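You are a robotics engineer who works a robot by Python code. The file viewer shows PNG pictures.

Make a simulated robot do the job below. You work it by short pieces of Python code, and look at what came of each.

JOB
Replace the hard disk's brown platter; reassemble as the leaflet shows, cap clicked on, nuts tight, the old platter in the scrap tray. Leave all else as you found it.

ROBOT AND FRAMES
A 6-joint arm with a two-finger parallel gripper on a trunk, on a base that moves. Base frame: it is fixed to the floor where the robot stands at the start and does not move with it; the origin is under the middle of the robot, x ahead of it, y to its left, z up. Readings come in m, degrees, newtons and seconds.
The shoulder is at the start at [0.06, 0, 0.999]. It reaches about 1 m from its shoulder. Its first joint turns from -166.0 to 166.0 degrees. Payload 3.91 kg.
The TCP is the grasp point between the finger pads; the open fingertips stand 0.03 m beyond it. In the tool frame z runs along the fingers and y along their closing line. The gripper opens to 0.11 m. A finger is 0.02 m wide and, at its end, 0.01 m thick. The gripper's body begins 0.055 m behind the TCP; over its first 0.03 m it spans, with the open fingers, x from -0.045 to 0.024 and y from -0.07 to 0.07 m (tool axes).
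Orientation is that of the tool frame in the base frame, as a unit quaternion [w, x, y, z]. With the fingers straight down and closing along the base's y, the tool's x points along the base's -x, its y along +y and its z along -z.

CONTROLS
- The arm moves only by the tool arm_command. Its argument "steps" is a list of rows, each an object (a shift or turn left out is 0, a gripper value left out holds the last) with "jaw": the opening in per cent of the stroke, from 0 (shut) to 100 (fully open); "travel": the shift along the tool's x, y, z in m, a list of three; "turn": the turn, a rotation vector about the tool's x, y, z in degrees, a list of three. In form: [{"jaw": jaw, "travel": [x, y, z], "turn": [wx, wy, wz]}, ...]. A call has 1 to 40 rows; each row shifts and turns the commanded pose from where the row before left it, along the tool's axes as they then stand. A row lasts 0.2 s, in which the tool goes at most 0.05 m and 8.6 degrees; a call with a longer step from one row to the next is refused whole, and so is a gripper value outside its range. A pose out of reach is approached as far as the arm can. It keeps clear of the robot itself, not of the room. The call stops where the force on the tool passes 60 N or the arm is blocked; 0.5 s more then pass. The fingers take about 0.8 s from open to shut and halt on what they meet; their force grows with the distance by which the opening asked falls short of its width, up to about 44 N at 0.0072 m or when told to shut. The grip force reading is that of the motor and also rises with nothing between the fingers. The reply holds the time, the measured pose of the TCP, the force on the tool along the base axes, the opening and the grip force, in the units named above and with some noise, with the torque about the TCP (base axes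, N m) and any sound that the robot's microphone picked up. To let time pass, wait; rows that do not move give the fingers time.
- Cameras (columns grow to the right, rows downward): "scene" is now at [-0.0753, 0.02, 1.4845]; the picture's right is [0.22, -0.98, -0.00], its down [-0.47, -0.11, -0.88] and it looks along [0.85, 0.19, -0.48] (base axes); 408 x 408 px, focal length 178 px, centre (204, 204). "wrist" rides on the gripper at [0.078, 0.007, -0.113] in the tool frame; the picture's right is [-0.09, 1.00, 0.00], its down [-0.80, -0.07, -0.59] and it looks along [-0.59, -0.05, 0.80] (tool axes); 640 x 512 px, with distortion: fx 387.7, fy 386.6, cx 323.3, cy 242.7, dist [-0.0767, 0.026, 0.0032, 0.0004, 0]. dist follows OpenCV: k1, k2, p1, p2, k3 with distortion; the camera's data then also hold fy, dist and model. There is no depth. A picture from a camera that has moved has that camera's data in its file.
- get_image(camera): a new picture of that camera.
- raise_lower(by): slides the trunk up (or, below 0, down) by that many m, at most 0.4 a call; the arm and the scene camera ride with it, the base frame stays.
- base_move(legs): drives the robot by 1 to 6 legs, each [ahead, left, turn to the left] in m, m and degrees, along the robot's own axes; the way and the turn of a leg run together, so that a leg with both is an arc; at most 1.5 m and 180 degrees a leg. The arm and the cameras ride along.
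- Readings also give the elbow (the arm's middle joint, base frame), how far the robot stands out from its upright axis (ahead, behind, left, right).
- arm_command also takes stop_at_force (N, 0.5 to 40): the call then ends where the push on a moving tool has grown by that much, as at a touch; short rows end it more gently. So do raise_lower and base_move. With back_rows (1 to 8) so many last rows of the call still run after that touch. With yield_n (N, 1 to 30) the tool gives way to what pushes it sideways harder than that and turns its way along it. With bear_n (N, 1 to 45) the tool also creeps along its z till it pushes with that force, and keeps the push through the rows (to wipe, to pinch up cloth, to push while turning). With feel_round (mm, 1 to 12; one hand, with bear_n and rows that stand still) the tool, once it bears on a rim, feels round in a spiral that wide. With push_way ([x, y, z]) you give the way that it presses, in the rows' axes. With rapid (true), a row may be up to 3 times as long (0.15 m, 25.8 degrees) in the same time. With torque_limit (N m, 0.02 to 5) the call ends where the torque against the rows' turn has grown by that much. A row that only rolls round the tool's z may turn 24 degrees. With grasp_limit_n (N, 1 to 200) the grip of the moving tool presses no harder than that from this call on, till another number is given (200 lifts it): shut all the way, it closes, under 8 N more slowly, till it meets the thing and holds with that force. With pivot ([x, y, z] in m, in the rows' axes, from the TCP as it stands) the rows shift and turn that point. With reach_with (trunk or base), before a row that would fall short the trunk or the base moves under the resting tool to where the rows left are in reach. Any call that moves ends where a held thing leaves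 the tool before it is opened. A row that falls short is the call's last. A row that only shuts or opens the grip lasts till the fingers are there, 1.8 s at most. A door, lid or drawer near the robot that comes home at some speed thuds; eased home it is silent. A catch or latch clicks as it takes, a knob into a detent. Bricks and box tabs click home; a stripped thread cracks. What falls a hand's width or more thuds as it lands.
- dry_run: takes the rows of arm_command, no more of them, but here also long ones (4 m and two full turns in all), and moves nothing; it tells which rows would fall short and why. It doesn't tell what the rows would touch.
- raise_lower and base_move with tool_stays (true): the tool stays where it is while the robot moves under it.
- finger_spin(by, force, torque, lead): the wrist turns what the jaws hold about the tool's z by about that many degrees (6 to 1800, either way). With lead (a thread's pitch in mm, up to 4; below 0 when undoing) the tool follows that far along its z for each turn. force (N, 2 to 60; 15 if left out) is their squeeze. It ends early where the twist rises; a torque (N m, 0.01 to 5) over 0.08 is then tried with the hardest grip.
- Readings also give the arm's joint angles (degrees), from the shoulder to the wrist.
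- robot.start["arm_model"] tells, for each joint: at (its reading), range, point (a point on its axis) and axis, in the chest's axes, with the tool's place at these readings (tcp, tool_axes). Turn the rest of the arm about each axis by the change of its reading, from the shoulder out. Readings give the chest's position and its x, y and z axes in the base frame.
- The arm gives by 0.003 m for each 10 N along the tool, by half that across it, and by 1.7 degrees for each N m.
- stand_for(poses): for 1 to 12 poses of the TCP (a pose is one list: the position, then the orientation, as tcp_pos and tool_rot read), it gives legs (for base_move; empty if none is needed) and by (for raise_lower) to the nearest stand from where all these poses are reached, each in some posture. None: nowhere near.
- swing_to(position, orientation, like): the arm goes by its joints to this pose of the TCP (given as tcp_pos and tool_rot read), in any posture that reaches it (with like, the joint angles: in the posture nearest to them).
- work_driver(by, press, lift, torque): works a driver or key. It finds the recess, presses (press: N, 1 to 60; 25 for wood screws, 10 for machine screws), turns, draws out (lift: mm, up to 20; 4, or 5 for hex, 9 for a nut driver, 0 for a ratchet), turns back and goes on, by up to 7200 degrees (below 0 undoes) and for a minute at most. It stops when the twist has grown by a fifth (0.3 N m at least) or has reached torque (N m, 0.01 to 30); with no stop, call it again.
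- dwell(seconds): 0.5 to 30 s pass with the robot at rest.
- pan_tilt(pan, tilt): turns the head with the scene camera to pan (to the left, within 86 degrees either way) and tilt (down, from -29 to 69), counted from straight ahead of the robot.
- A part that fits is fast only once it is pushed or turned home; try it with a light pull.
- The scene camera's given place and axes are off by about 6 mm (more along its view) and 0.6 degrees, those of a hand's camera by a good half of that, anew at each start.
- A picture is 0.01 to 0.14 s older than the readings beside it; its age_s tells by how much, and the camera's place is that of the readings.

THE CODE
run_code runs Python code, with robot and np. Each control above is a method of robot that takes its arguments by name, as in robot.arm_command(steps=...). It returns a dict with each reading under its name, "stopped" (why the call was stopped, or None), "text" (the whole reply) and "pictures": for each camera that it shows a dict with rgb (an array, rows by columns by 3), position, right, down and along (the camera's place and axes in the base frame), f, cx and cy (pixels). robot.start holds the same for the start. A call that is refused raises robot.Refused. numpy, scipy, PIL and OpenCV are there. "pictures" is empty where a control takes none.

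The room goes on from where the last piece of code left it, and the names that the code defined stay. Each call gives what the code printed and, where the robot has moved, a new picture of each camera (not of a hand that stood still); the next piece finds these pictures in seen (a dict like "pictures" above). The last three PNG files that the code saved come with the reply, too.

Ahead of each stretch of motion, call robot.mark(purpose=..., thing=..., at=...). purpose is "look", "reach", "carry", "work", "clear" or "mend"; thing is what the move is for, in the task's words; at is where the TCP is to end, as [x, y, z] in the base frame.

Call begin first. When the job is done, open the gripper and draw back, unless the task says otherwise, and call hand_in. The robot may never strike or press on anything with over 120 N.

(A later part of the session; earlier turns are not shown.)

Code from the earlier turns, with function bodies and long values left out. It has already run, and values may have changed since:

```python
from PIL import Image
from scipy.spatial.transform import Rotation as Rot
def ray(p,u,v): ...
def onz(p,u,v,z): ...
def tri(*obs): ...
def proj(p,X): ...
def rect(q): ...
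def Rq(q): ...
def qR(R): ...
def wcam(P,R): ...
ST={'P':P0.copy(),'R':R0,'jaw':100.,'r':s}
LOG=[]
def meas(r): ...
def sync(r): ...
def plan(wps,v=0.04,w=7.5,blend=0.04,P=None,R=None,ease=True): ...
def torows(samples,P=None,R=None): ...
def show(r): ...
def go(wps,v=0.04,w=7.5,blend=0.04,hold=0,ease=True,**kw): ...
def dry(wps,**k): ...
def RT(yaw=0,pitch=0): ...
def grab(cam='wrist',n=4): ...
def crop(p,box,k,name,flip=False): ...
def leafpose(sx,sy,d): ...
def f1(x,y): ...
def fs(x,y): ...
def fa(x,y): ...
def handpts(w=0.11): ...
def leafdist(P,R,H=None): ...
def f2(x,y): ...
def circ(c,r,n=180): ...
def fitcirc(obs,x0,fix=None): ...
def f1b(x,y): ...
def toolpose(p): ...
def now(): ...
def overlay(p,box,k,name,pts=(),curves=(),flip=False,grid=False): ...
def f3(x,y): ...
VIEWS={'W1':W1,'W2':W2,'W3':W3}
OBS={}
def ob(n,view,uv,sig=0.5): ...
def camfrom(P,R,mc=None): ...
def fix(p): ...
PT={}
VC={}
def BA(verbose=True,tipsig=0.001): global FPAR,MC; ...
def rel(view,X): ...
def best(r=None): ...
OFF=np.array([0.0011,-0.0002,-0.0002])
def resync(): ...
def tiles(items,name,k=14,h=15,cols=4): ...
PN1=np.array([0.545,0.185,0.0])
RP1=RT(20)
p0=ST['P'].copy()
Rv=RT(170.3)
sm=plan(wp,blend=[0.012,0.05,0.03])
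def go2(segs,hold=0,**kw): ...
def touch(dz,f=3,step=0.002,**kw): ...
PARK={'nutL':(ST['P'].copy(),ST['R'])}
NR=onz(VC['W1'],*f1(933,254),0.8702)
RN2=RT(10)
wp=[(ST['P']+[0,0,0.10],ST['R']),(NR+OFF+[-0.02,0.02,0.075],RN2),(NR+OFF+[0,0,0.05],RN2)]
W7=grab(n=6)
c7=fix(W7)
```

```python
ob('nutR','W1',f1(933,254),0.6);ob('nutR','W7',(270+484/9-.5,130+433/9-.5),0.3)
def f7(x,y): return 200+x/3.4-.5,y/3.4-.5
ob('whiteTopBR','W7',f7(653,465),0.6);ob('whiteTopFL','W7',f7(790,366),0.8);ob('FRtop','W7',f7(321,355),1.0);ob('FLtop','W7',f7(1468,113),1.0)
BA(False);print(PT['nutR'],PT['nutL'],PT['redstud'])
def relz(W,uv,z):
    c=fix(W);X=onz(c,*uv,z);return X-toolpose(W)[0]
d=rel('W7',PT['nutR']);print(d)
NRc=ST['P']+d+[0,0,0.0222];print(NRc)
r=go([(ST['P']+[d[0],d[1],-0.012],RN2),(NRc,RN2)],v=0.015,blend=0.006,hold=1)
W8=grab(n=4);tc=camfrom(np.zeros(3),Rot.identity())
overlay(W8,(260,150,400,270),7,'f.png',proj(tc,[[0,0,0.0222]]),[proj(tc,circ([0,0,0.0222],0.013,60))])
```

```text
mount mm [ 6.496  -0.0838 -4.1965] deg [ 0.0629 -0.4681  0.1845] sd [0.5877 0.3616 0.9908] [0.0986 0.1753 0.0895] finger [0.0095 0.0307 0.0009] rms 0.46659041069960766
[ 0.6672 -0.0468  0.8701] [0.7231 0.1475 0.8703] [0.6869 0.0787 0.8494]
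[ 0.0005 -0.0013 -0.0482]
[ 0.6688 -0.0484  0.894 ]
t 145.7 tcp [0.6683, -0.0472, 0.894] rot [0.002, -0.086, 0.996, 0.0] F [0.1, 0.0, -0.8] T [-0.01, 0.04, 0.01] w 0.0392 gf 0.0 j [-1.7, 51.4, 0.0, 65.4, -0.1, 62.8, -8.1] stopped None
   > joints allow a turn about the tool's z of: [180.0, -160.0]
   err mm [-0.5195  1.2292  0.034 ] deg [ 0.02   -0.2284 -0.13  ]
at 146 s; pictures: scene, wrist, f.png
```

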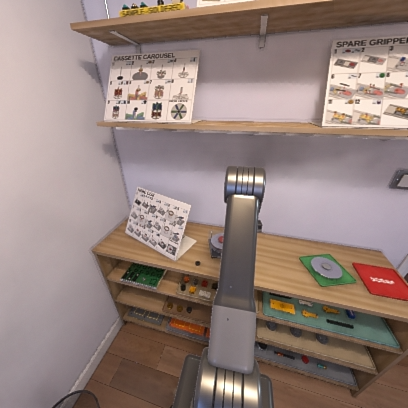

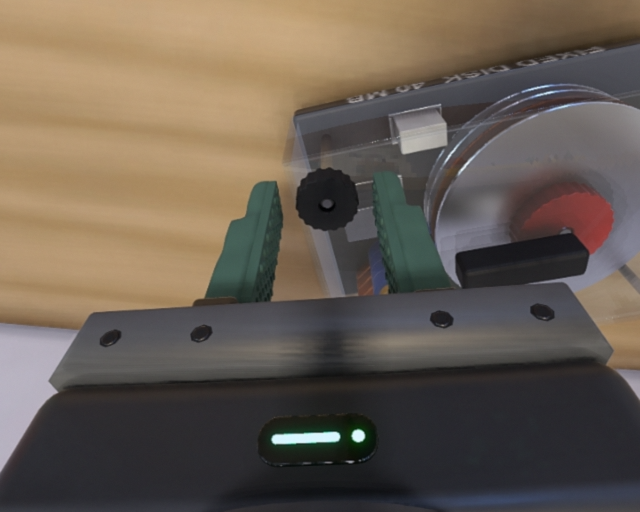

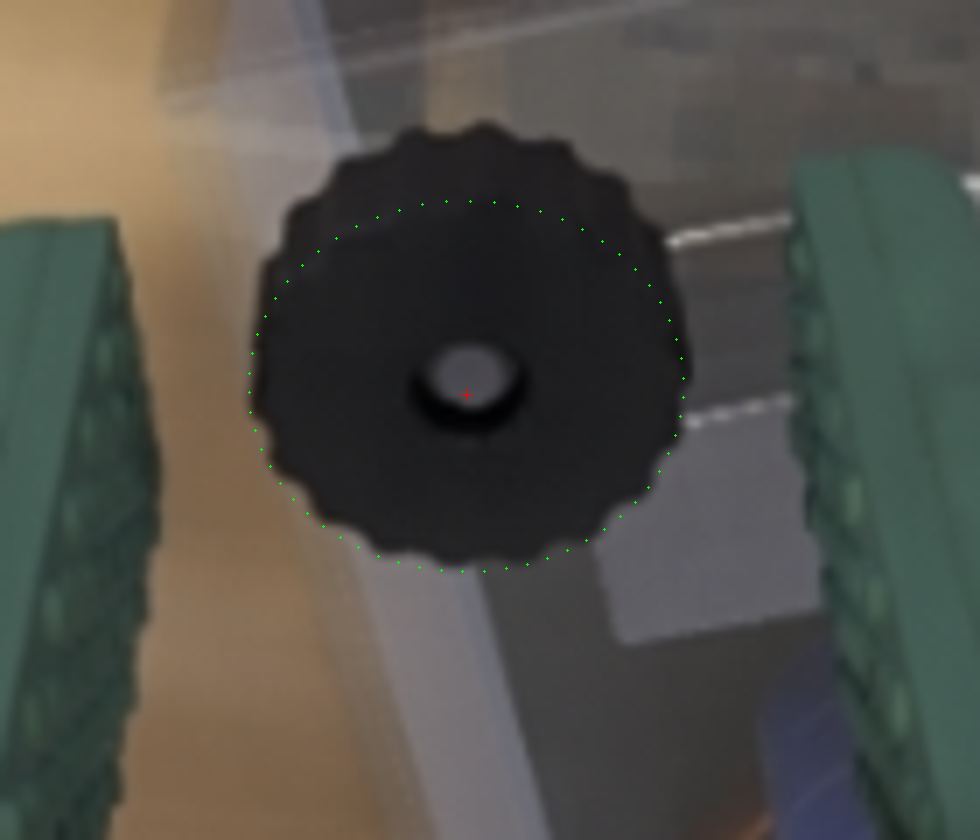

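```python
robot.mark(purpose='work',thing='right cover nut',at=[float(x) for x in ST['P']])
r=robot.finger_spin(by=-1800,force=20,torque=0.6,lead=-1.0)
show(r);sync(r)
W9=grab(n=4);print(toolpose(W9))
overlay(W9,(260,150,400,270),5,'f.png',proj(tc,[[0,0,0.0222]]),[proj(tc,circ([0,0,0.0222],0.013,60))])
```

```text
t 219.2 tcp [0.6686, -0.0468, 0.896] rot [0.0, 0.966, -0.258, -0.006] F [-1.2, -0.3, -0.3] T [-0.02, -0.03, 0.04] w 0.0411 gf 0.1 j [-1.7, 51.6, 0.0, 64.4, 0.2, 64.6, -148.5] stopped None
   > mean force: [-0.24, 0.31, -0.16]
   > fingers rolled: -1040.0
   > strokes: 7
(array([ 0.6679, -0.0484,  0.8952]), Rotation.from_matrix(array([[ 0.8673, -0.4975, -0.0145],
                            [-0.4975, -0.8674,  0.0031],
                            [-0.0141,  0.0046, -0.9999]])))
at 219 s; pictures: scene, wrist, f.png
```

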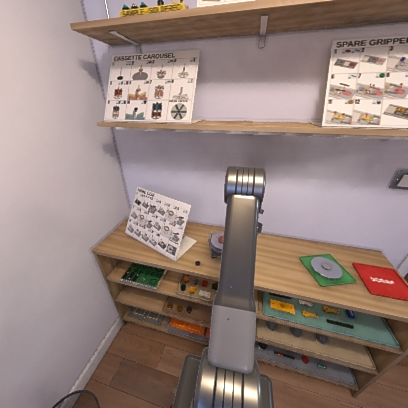

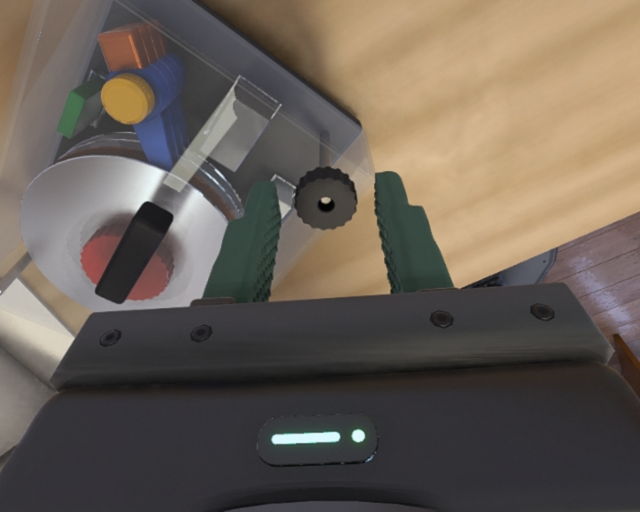

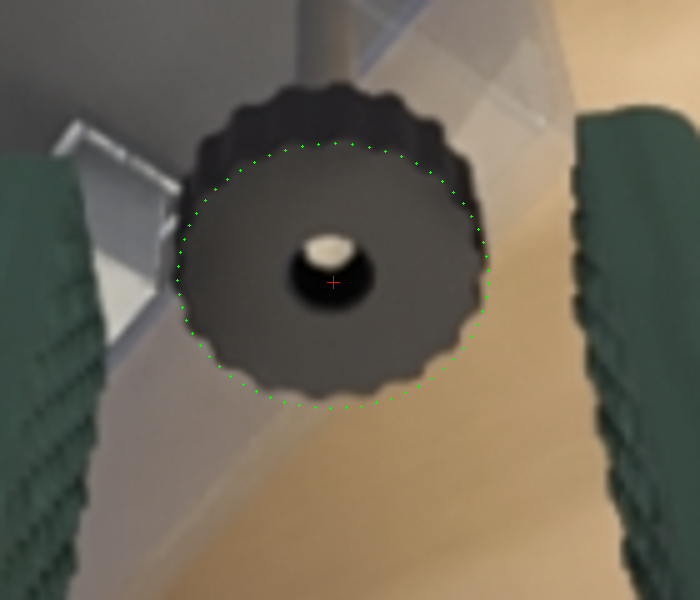

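```python
VIEWS['W9']=W9
r=robot.finger_spin(by=-900,force=20,torque=0.6,lead=-1.0)
show(r);sync(r)
W10=grab(n=4);print(toolpose(W10))
overlay(W10,(260,150,400,270),5,'f.png',proj(tc,[[0,0,0.0222]]),[proj(tc,circ([0,0,0.0222],0.013,60))])
crop(W9,(20,0,380,310),4,'g.png')
```

```text
t 261.0 tcp [0.6685, -0.0464, 0.903] rot [0.001, 0.966, -0.259, -0.007] F [1.1, -0.7, 0.3] T [-0.02, -0.02, 0.0] w 0.0261 gf 17.1 j [-1.7, 51.2, 0.0, 64.1, 0.1, 65.4, -148.4] stopped it has come off its thread and is still held
   > fingers rolled: -540.0
   > strokes: 4
   > stopped: it has come off its thread and is still held
(array([ 0.6682, -0.0475,  0.9022]), Rotation.from_matrix(array([[ 0.8667, -0.4986, -0.0147],
                            [-0.4987, -0.8668,  0.0016],
                            [-0.0135,  0.0059, -0.9999]])))
at 261 s; pictures: scene, wrist, f.png, g.png
```

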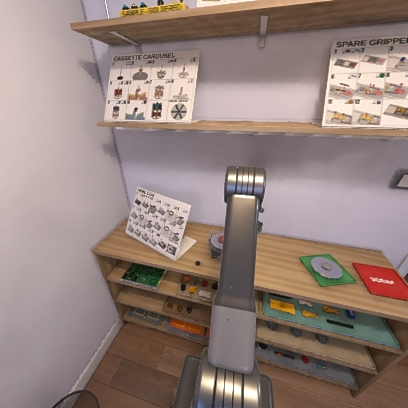

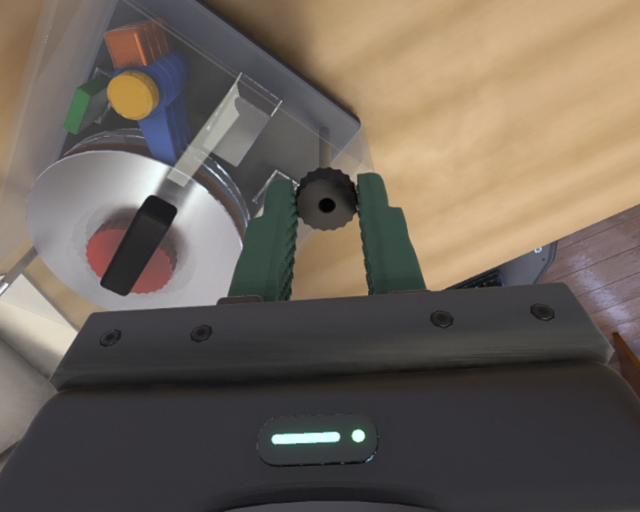

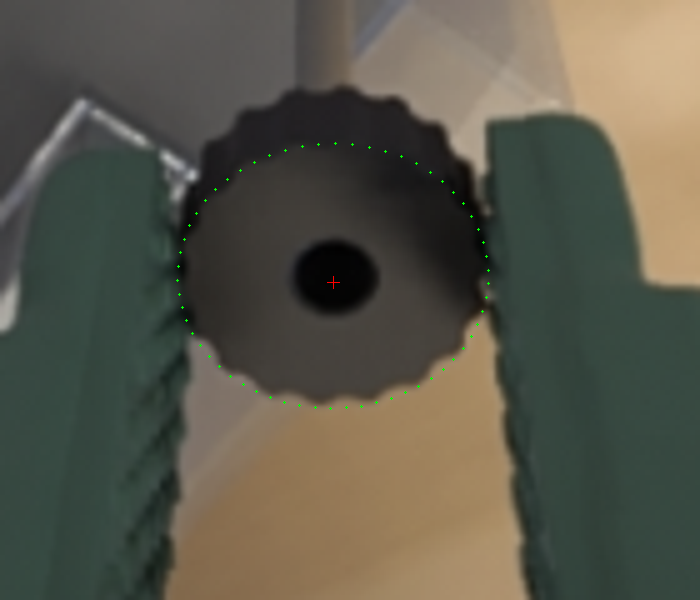

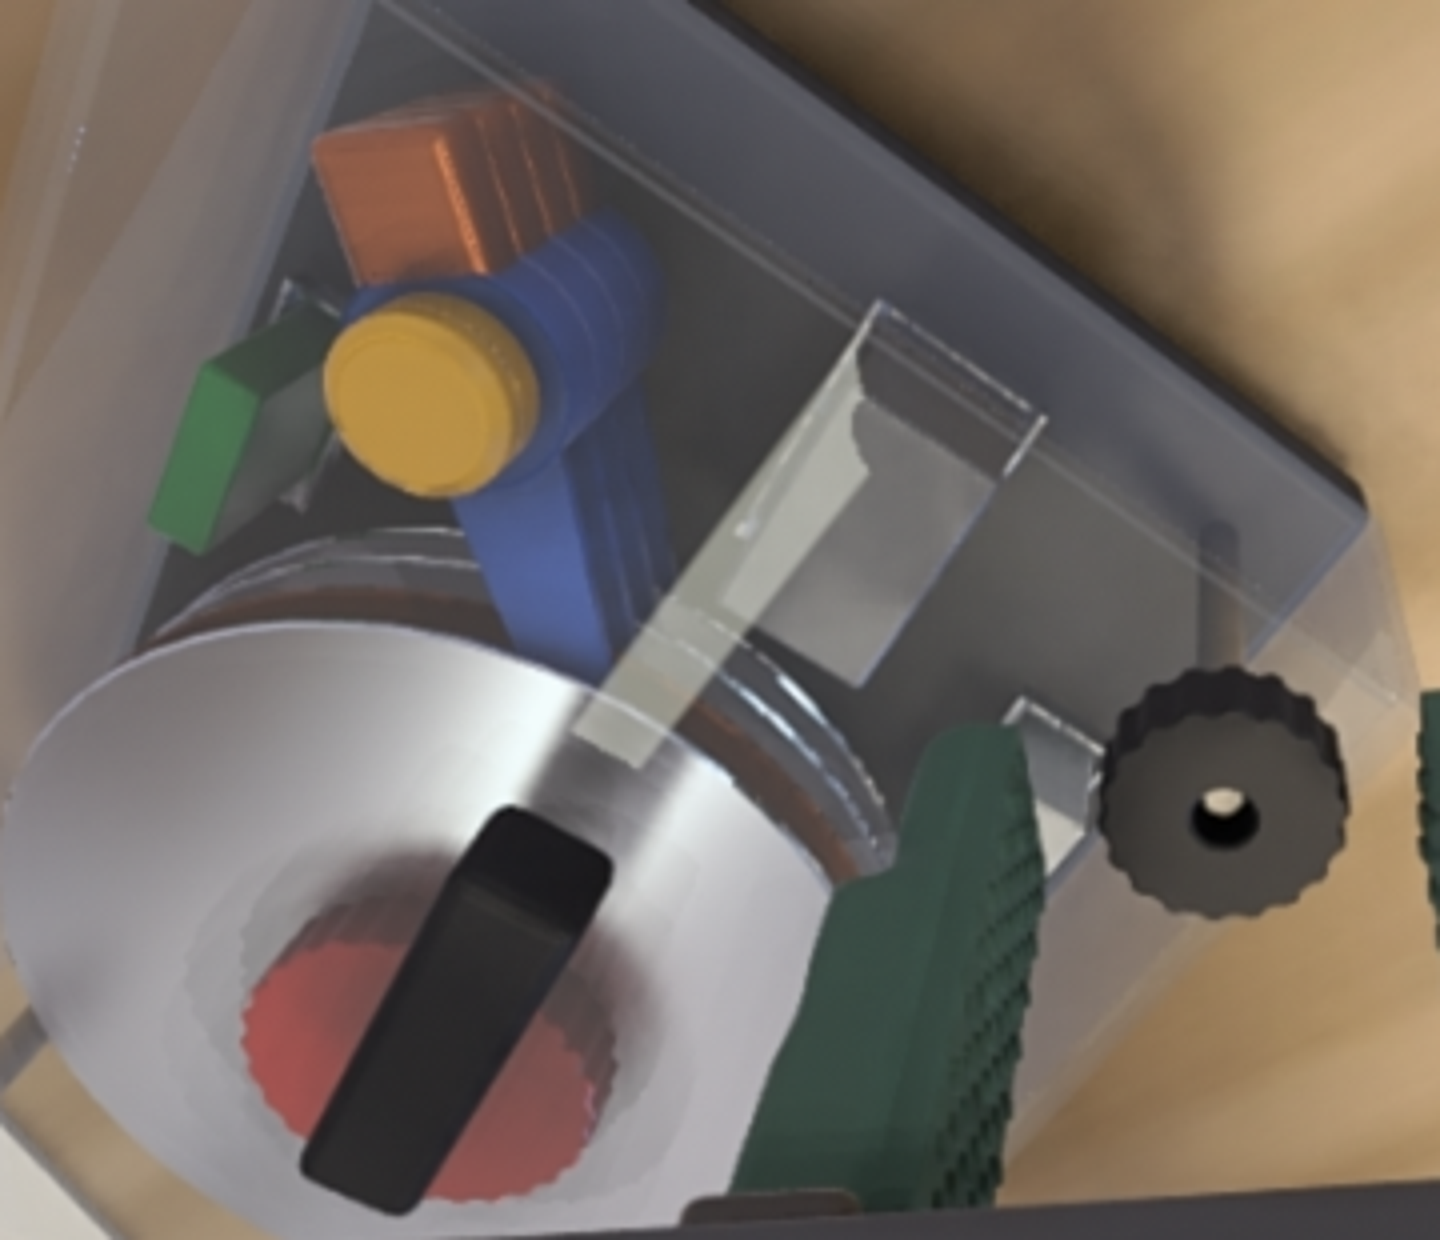

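```python
def yawof(R):
    x=R.apply([-1,0,0]);return float(np.degrees(np.arctan2(x[1],x[0])))
def filt(k=0.35):
    """blend the believed commanded pose with the readings"""
    P,R=best();ST['P']=ST['P']+k*(P+OFF-ST['P']);ST['R']=Rot.from_rotvec(k*(R*ST['R'].inv()).as_rotvec())*ST['R']
resync();ST['jaw']=0.0
p0=ST['P'].copy();Rv=RT(yawof(ST['R']));RP2=RT(105)
robot.mark(purpose='carry',thing='right cover nut',at=[0.535,0.11,0.817])
wp=[(p0+[0,0,0.025],Rv),(np.array([0.535,0.11,0.915]),RP2),(np.array([0.535,0.11,0.823]),RP2)]
r=go2([([(p0+[0,0,0.012],Rv)],dict(v=0.007)),(wp,dict(blend=[0.012,0.05]))])
filt()
r=touch(0.012,3)
PARK['nutR']=(ST['P'].copy(),ST['R'])
def f9(x,y): return 20+x/4-.5,y/4-.5
ob('cap','W9',f9(412,410),0.6);ob('FRtop','W9',f9(1367,515),1.0)
# handle top corners
c9=fix(W9)
crop(W7,(430,195,570,275),9,'f.png');crop(W9,(85,190,185,310),9,'g.png')
```

```text
t 264.1 tcp [0.5349, 0.1098, 0.8224] rot [0.0, 0.795, -0.607, 0.001] F [0.0, 0.2, 0.3] T [-0.02, 0.0, 0.03] w 0.0253 gf 42.4 j [-20.8, 46.8, 0.0, 91.5, -0.2, 41.7, -84.4] stopped None
   > joints allow a turn about the tool's z of: [250.0, -80.0]
   err mm [-0.1 -0.2 -0.6] deg [-0.0697 -0.0909  0.2749]
t 265.8 tcp [0.535, 0.1097, 0.8154] rot [0.0, 0.795, -0.607, 0.001] F [0.5, 0.2, 1.3] T [-0.01, -0.01, -0.01] w 0.0253 gf 42.3 j [-20.8, 47.5, 0.0, 91.5, -0.2, 41.0, -84.4] stopped stopped in row 6: the force on the tool changed by as much as was asked; the commanded pose now lies on the row's line, as far along as the tool got
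   > joints allow a turn about the tool's z of: [250.0, -80.0]
   > stopped in row 6: the force on the tool changed by as much as was asked; the commanded pose now lies on the row's line, as far along as the tool got
   cam pose [0.5341 0.1093 0.8157] cmd [0.5353 0.1097 0.8153]
at 266 s; pictures: scene, wrist, f.png, g.png
```

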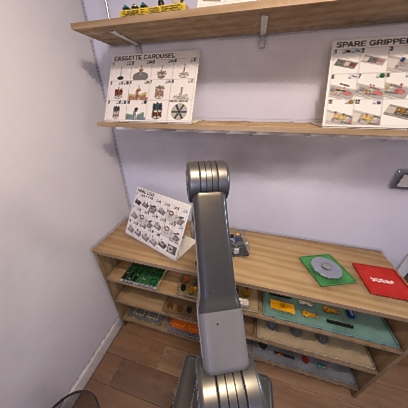

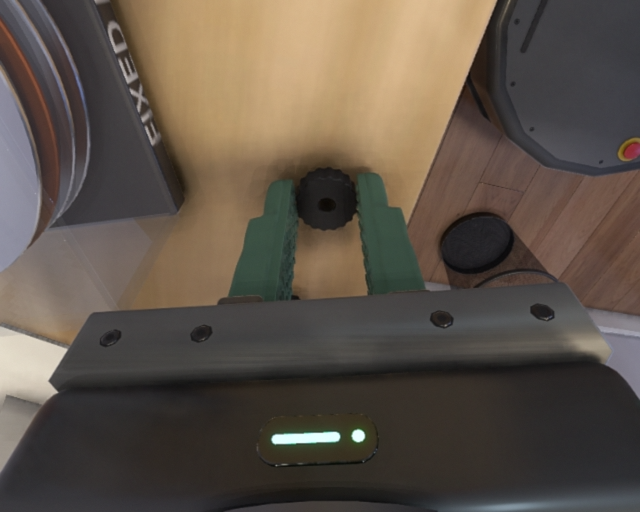

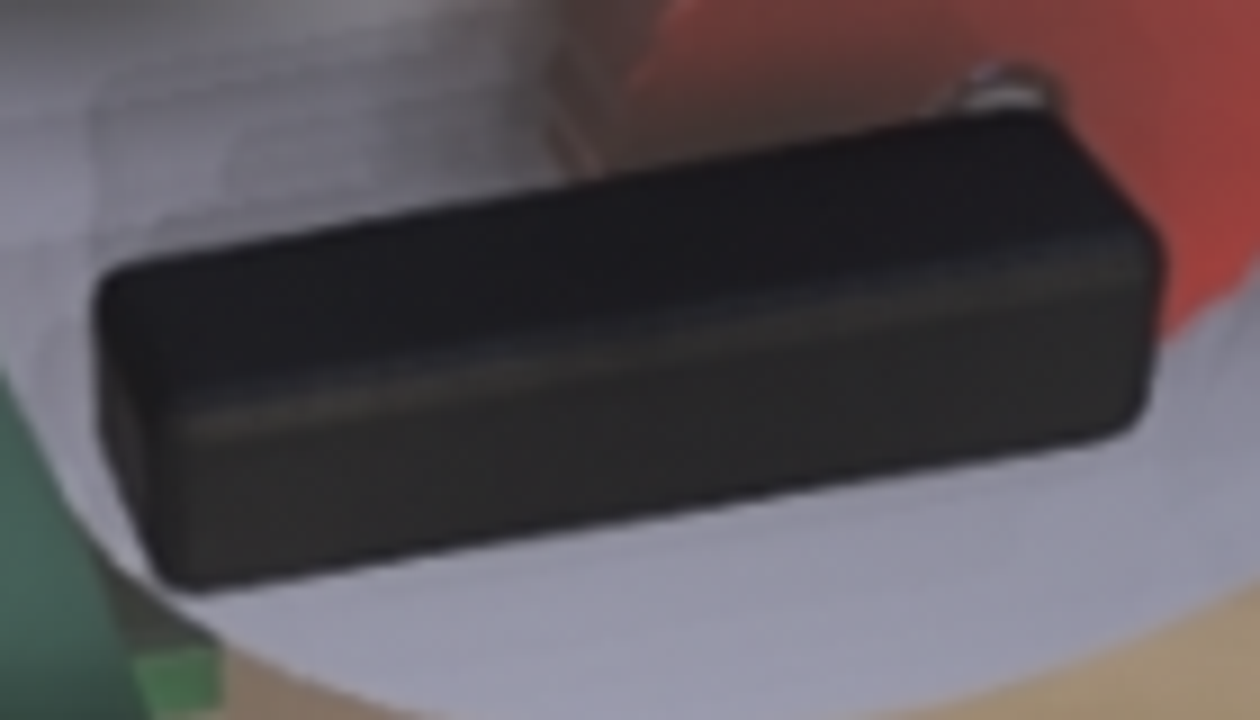

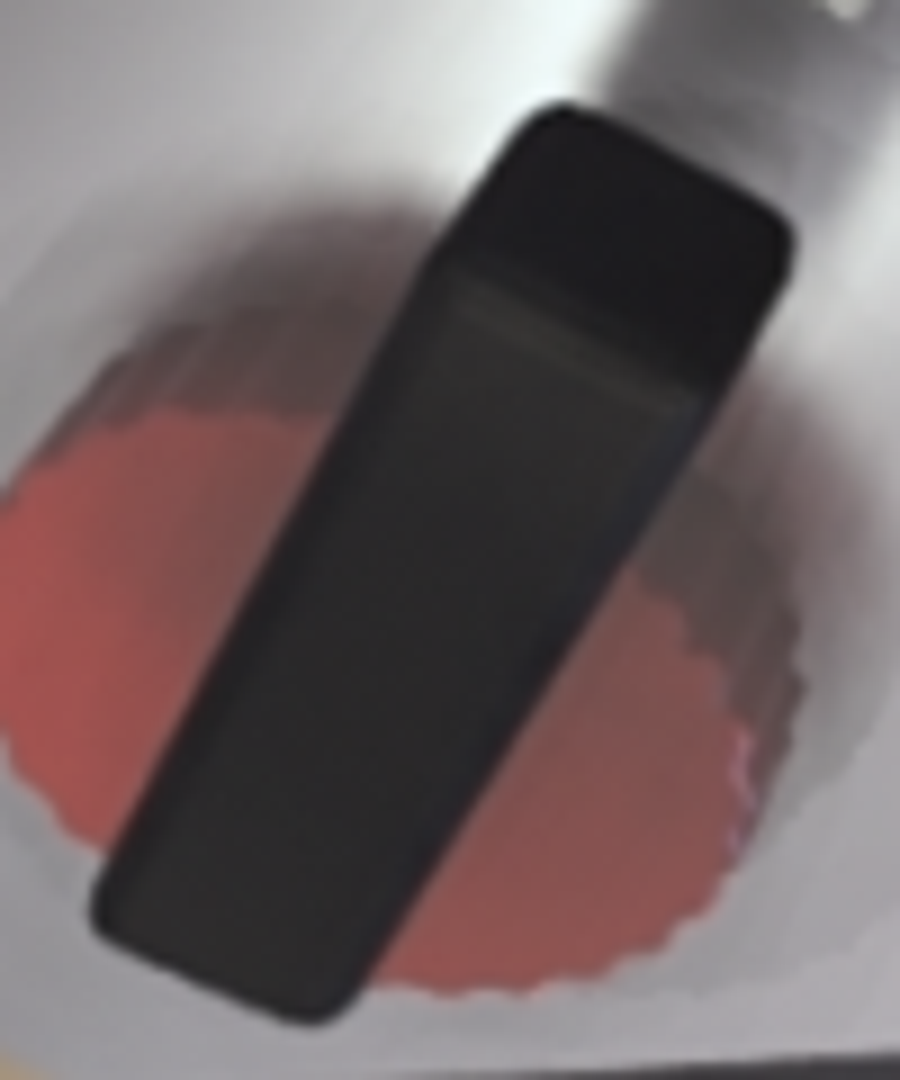

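```python
BA(False)
for n in('FLtop','FRtop','BLtop','nutL','nutR','cap','redstud'): print(n,PT[n])
e=PT['FLtop']-PT['FRtop'];YAW=float(np.degrees(np.arctan2(-e[0],e[1])));print(YAW)
def boxedges(c,yaw,lx,ly,z0,z1,n=14):
    Rz=Rot.from_euler('z',yaw,degrees=True);C=[(-1,-1),(1,-1),(1,1),(-1,1)];o=[]
    V=lambda i,z:np.array([c[0],c[1],z])+Rz.apply([C[i%4][0]*lx/2,C[i%4][1]*ly/2,0])
    for i in range(4):
        for a,b in((V(i,z0),V(i+1,z0)),(V(i,z1),V(i+1,z1)),(V(i,z0),V(i,z1))): o+=list(np.linspace(a,b,n))
    return np.array(o)
HC=(PT['nutL']+PT['nutR'])/2;print(HC)
E=boxedges(HC,YAW,0.014,0.056,0.857,0.872,30)
a=overlay(W7,(430,195,570,275),6,None,curves=[proj(VC['W7'],E)]);b=overlay(W9,(85,190,185,310),4,None,curves=[proj(VC['W9'],E)])
Image.fromarray(np.hstack([a,b])).save('f.png')
RC=RT(YAW+90)
robot.mark(purpose='clear',thing='right cover nut',at=[0.535,0.11,0.87])
r=robot.arm_command(steps=[{'jaw':36}]);ST['jaw']=36.
robot.mark(purpose='reach',thing='cover',at=[float(HC[0]),float(HC[1]),0.8915])
hp=np.array([HC[0],HC[1],0])+OFF
r=go([(ST['P']+[0,0,0.12],ST['R']),(hp+[0,0,0.94],RC,28),(hp+[0,0,0.915],RC,28)],blend=[0.05,0.02],hold=1);filt()
W11=grab(n=4);c=fix(W11)
overlay(W11,(230,80,420,270),5,'g.png',curves=[proj(c,E)])
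```

```text
mount mm [ 6.6298  0.0786 -4.6181] deg [ 0.093  -0.4521  0.2383] sd [0.5505 0.3463 0.943 ] [0.0944 0.1629 0.086 ] finger [0.0095 0.0306 0.001 ] rms 0.48749492229810826
FLtop [0.5975 0.124  0.7936]
FRtop [ 0.6578 -0.067   0.7929]
BLtop [0.7348 0.1671 0.7931]
nutL [0.7231 0.1475 0.8703]
nutR [ 0.6673 -0.047   0.8699]
cap [0.748  0.0007 0.8486]
redstud [0.6867 0.0786 0.8494]
17.50719679757421
[0.6952 0.0502 0.8701]
t 269.2 tcp [0.6947, 0.0484, 0.9153] rot [-0.003, 0.807, -0.591, 0.001] F [0.0, -0.1, -0.3] T [0.0, 0.02, -0.01] w 0.0317 gf 0.1 j [-10.3, 53.0, 0.0, 58.0, 0.2, 68.7, -97.4] stopped None
   > joints allow a turn about the tool's z of: [270.0, -70.0]
   err mm [-1.5932 -1.6339  0.5   ] deg [ 0.2094 -0.2956  0.059 ]
at 269 s; pictures: scene, wrist, f.png, g.png
```

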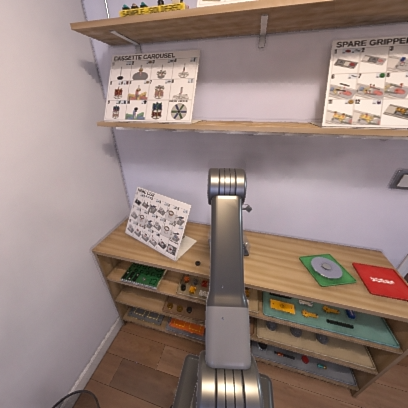

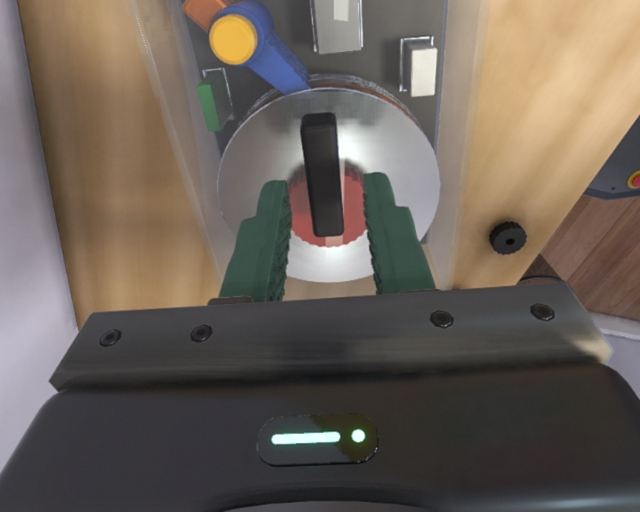

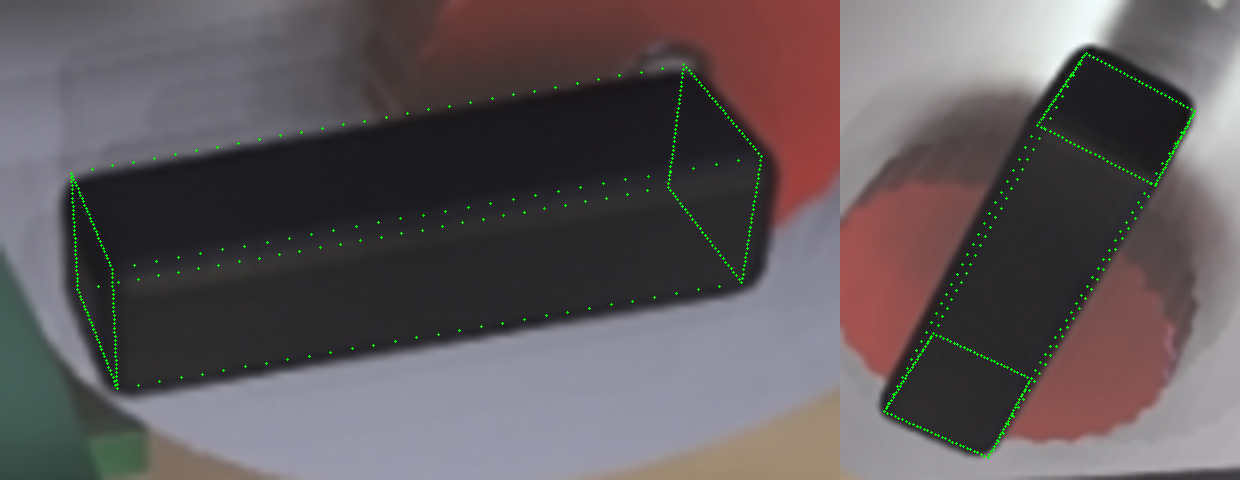

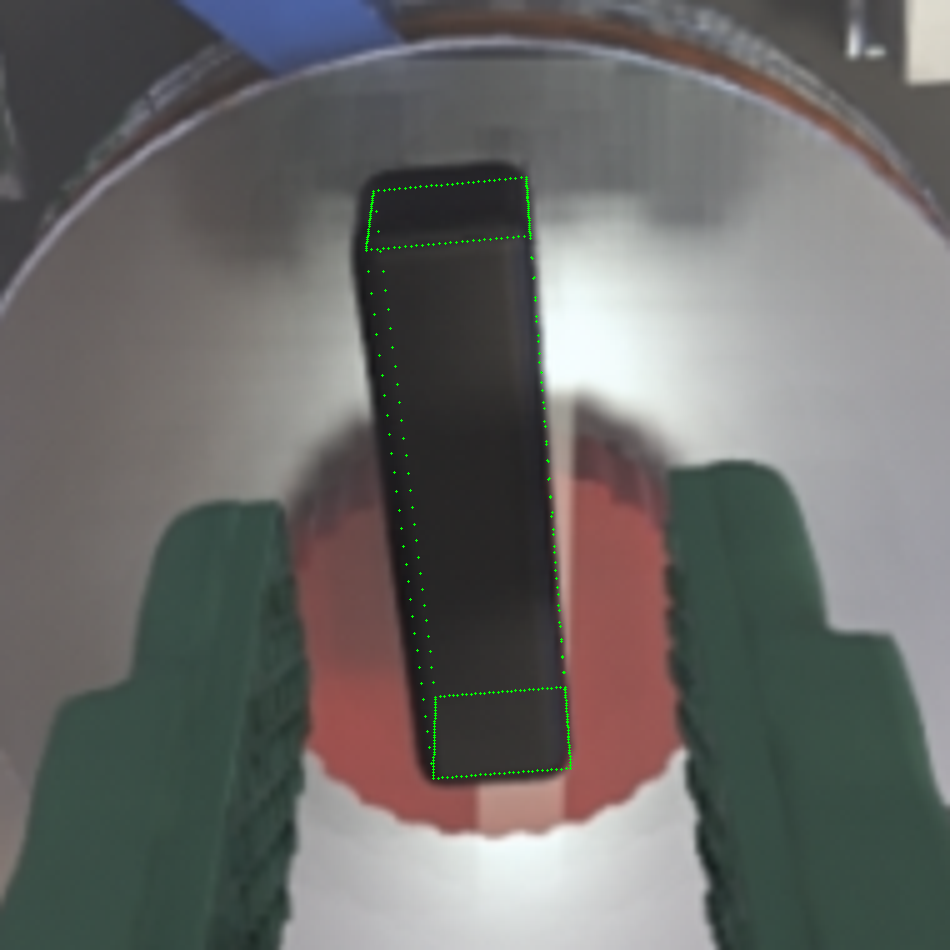

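```python
VIEWS['W11']=W11
Pc,Rc=toolpose(W11)
d=HC+RC.apply([0,-0.0005,0])-Pc;print(d)
CG=ST['P']+[d[0],d[1],0];CG[2]=0.8912
r=go([(np.array([CG[0],CG[1],0.903]),RC),(CG,RC)],v=0.015,blend=0.005)
robot.mark(purpose='carry',thing='cover',at=[0.75,-0.175,0.88])
r=robot.arm_command(steps=[{'jaw':0},{'travel':[0,0,0]},{'travel':[0,0,0]}],grasp_limit_n=35);ST['jaw']=0.;show(r);ST['r']=r
W12=grab(n=4);print(toolpose(W12)[0],best()[0])
GRASP={'cover':(ST['P'].copy(),ST['R'],best()[0])}
```

```text
[ 0.0006  0.0019 -0.0445]
t 270.0 tcp [0.6949, 0.0524, 0.8912] rot [-0.002, 0.807, -0.591, 0.0] F [-0.1, 0.4, -0.5] T [0.0, 0.04, 0.01] w 0.0317 gf 0.0 j [-10.4, 54.8, 0.0, 58.8, 0.2, 66.2, -97.2] stopped None
   > joints allow a turn about the tool's z of: [270.0, -70.0]
   err mm [-1.8646  1.0604  0.    ] deg [ 0.1848 -0.1355  0.059 ]
t 271.6 tcp [0.6949, 0.0526, 0.8915] rot [0.0, 0.807, -0.591, -0.001] F [0.6, 0.2, -0.9] T [0.01, -0.01, -0.05] w 0.0156 gf 35.4 j [-10.5, 54.8, 0.0, 58.8, 0.2, 66.3, -97.2] stopped None
   > mean force: [0.03, -0.12, 0.3]
   > joints allow a turn about the tool's z of: [270.0, -70.0]
[0.6951 0.0511 0.8917] [0.695  0.0518 0.8916]
at 272 s; pictures: scene, wrist
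```

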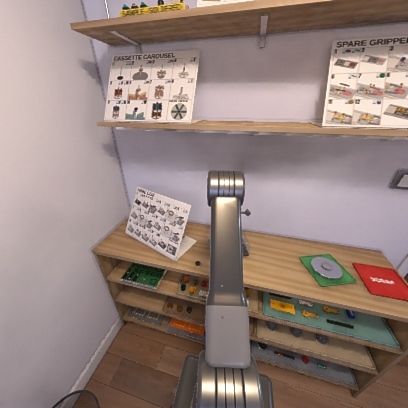

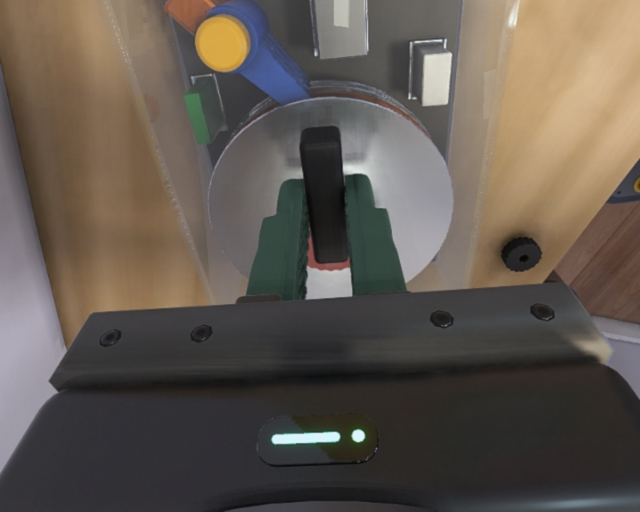

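```python
p0=ST['P'].copy()
r=go([(p0+[0,0,0.018],ST['R'])],v=0.004,stop_at_force=12)
if not r['stopped']:
    CP=np.array([0.751,-0.172,0])
    wp=[(p0+[0,0,0.112],ST['R']),(CP+[0,0,p0[2]+0.112],RC),(CP+[0,0,0.887],RC)]
    print(robot.dry_run(steps=torows(plan(wp)))['text'])
    r=go2([([(p0+[0,0,0.085],ST['R'])],dict(v=0.016,ease=False)),(wp,dict(blend=[0.02,0.03],v=0.03))])
    filt()
```

```text
t 273.2 tcp [0.6972, 0.052, 0.9096] rot [0.0, 0.807, -0.591, -0.001] F [0.0, 0.1, -2.5] T [0.01, 0.02, 0.01] w 0.0156 gf 35.5 j [-10.4, 53.6, 0.0, 57.8, 0.2, 68.5, -97.2] stopped None
   > joints allow a turn about the tool's z of: [270.0, -70.0]
   err mm [0.4354 0.6604 0.4   ] deg [0.0677 0.0924 0.059 ]
every row is in reach
t 277.8 tcp [0.7501, -0.1726, 0.8863] rot [0.002, 0.807, -0.591, 0.0] F [-0.6, 0.8, -2.4] T [-0.04, 0.0, 0.0] w 0.0156 gf 35.0 j [8.7, 64.7, 0.0, 39.0, -0.2, 76.3, -116.2] stopped None
   > joints allow a turn about the tool's z of: [280.0, -50.0]
   err mm [-0.9 -0.6 -0.7] deg [-0.1848  0.1355  0.059 ]
at 278 s; pictures: scene, wrist
```

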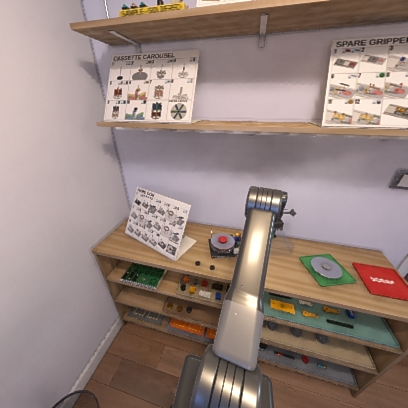

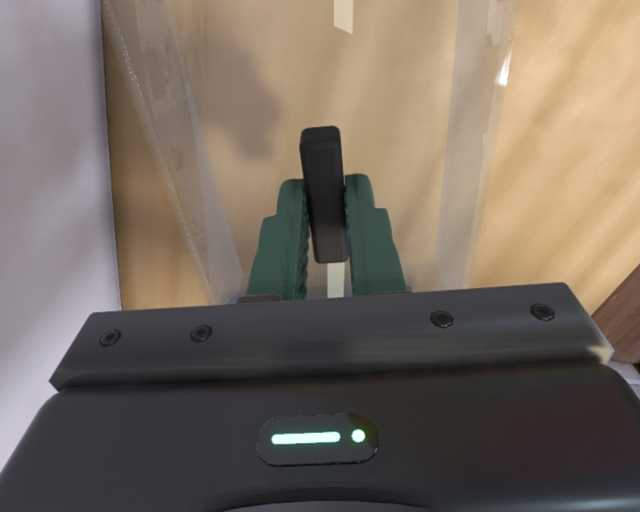

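```python
r=touch(0.014,3)
PARK['cover']=(ST['P'].copy(),ST['R'],best()[0])
robot.mark(purpose='clear',thing='cover',at=[0.751,-0.172,0.92])
r=robot.arm_command(steps=[{'jaw':28}]);ST['jaw']=28.
RS=PT['redstud'].copy()
robot.mark(purpose='reach',thing='red clamp nut',at=[float(RS[0]),float(RS[1]),0.871])
hp=np.array([RS[0],RS[1],0])+OFF
RR=RT(100)
r=go([(ST['P']+[0,0,0.06],ST['R'],28),(hp+[0,0,0.945],RR,58),(hp+[0,0,0.905],RR,58)],blend=[0.03,0.03],hold=1);filt()
W13=grab(n=4);c=fix(W13);VIEWS['W13']=W13
overlay(W13,(180,0,480,300),4.5,'g.png',proj(c,[RS,PT['cap']]),curves=[proj(c,circ(RS,0.0245)),proj(c,circ([RS[0],RS[1],0.837],0.065,360))])
```

```text
t 279.9 tcp [0.7495, -0.1708, 0.8753] rot [0.001, 0.807, -0.591, 0.0] F [-0.1, -0.5, -2.6] T [0.05, 0.01, 0.01] w 0.0156 gf 34.9 j [8.6, 65.5, 0.0, 39.3, -0.2, 75.2, -116.2] stopped stopped in row 7: the force on the tool changed by as much as was asked; the commanded pose now lies on the row's line, as far along as the tool got
   > joints allow a turn about the tool's z of: [280.0, -50.0]
   > stopped in row 7: the force on the tool changed by as much as was asked; the commanded pose now lies on the row's line, as far along as the tool got
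   cam pose [ 0.75   -0.1723  0.8753] cmd [ 0.751  -0.1721  0.8751]
t 283.7 tcp [0.6873, 0.0783, 0.906] rot [-0.001, 0.766, -0.643, -0.003] F [0.4, 0.0, 0.1] T [0.01, 0.02, -0.02] w 0.0637 gf 0.1 j [-13.0, 53.2, 0.0, 59.5, 0.2, 67.3, -87.0] stopped None
   > joints allow a turn about the tool's z of: [260.0, -80.0]
   err mm [-0.454  -0.0822  1.2   ] deg [ 0.3087  0.1897 -0.0219]
at 284 s; pictures: scene, wrist, g.png
```

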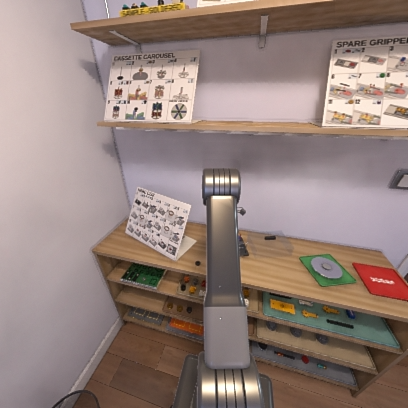

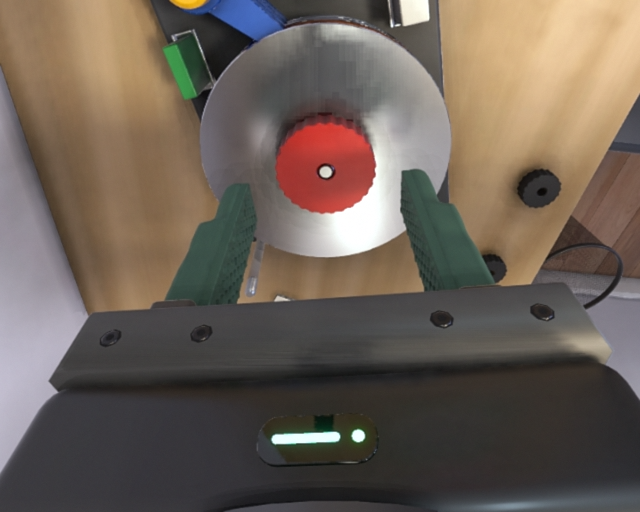

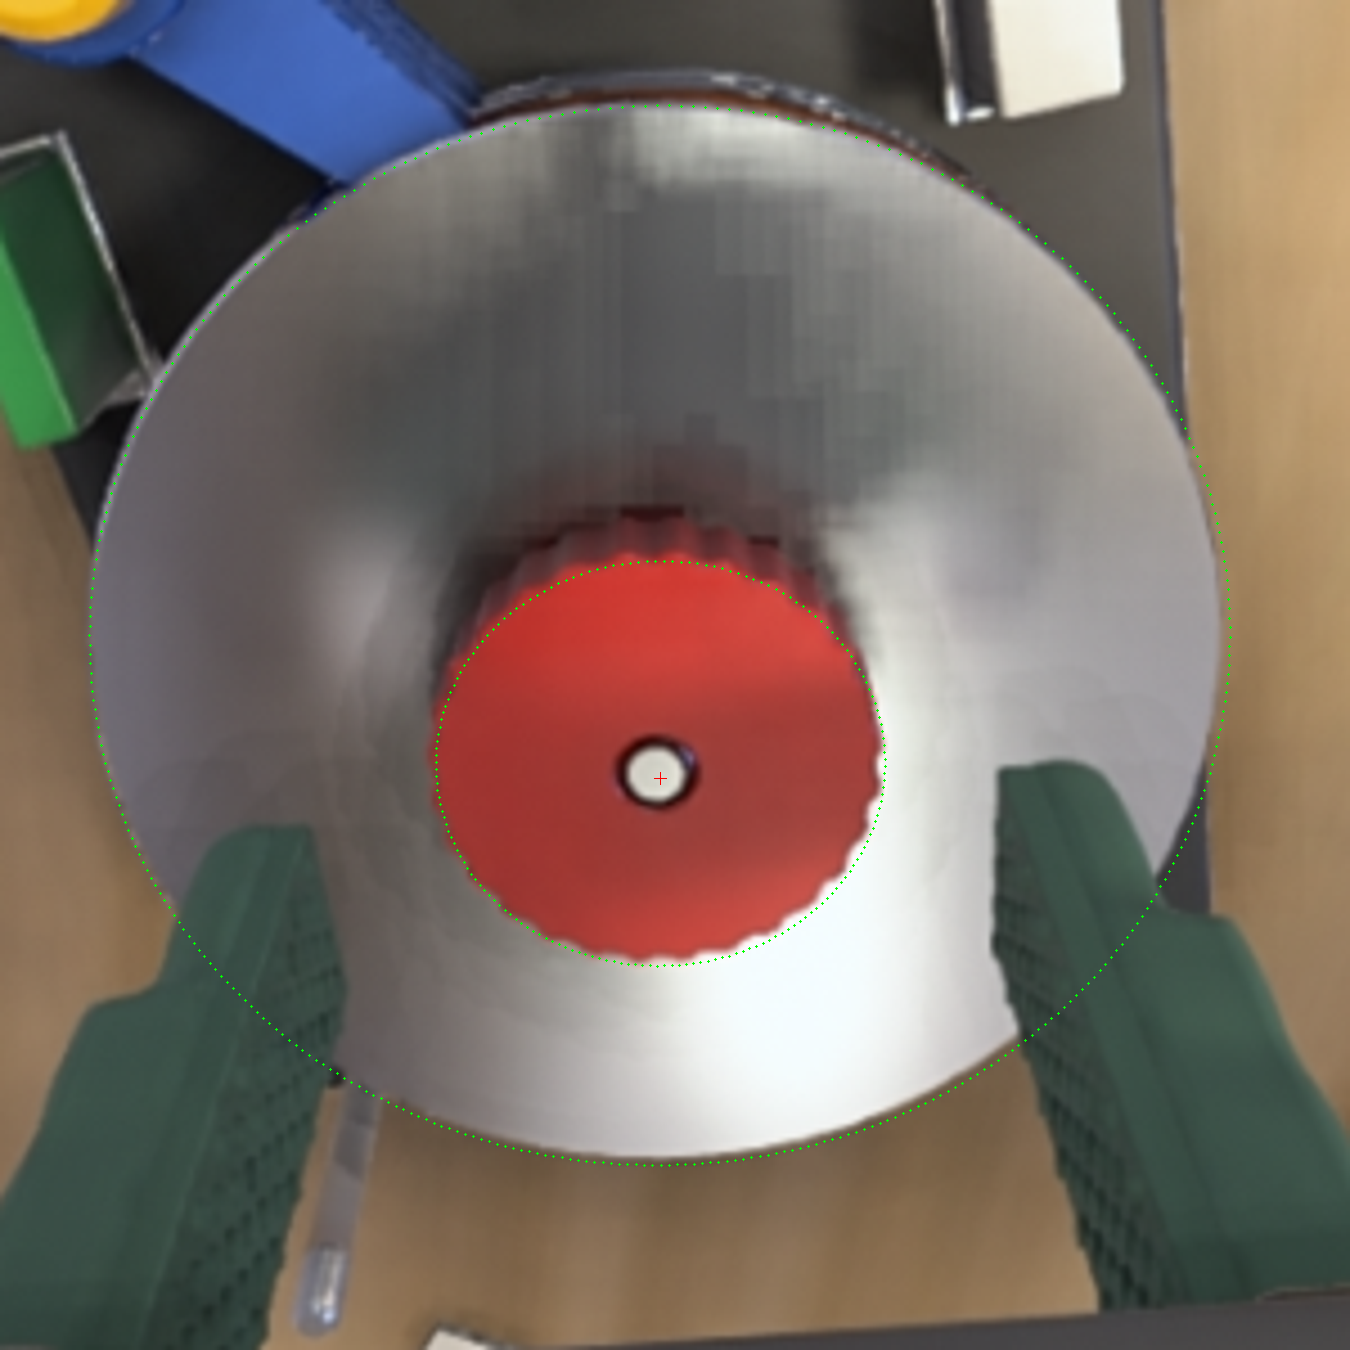

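```python
ob('redstud','W13',(180+657/4.5-.5,774/4.5-.5),0.3)
a=overlay(W11,(200,5,270,75),10,None,proj(fix(W11),[PT['cap']]));b=overlay(W12,(190,5,260,75),10,None,proj(fix(W12),[PT['cap']]));Image.fromarray(np.hstack([a,b])).save('g.png')
BA(False);RS=PT['redstud'].copy()
d=rel('W13',RS);print(RS,d)
RG=ST['P']+d+[0,0,0.0222];print(RG)
r=go([(ST['P']+[d[0],d[1],-0.015],RR),(RG,RR)],v=0.015,blend=0.006,hold=1);filt()
W14=grab(n=4);tc=camfrom(np.zeros(3),Rot.identity())
overlay(W14,(230,120,430,290),5,'f.png',proj(tc,[[0,0,0.0222]]),[proj(tc,circ([0,0,0.0222],0.0247,90))])
```

```text
mount mm [ 6.587   0.0852 -4.6204] deg [ 0.0985 -0.4452  0.2323] sd [0.5521 0.3472 0.9365] [0.0943 0.1637 0.0859] finger [0.0095 0.0305 0.001 ] rms 0.48012738064655325
[0.6868 0.0785 0.8492] [-0.0001  0.0009 -0.0559]
[0.6879 0.0791 0.8713]
t 284.6 tcp [0.6862, 0.0794, 0.8715] rot [0.001, 0.766, -0.643, -0.003] F [-0.1, 0.5, 0.2] T [-0.04, -0.01, 0.01] w 0.0637 gf 0.0 j [-13.1, 55.7, 0.0, 60.7, 0.2, 63.7, -86.9] stopped None
   > joints allow a turn about the tool's z of: [260.0, -80.0]
   err mm [-1.6718  0.3301  0.1979] deg [ 0.1332  0.337  -0.0219]
at 285 s; pictures: scene, wrist, g.png, f.png
```

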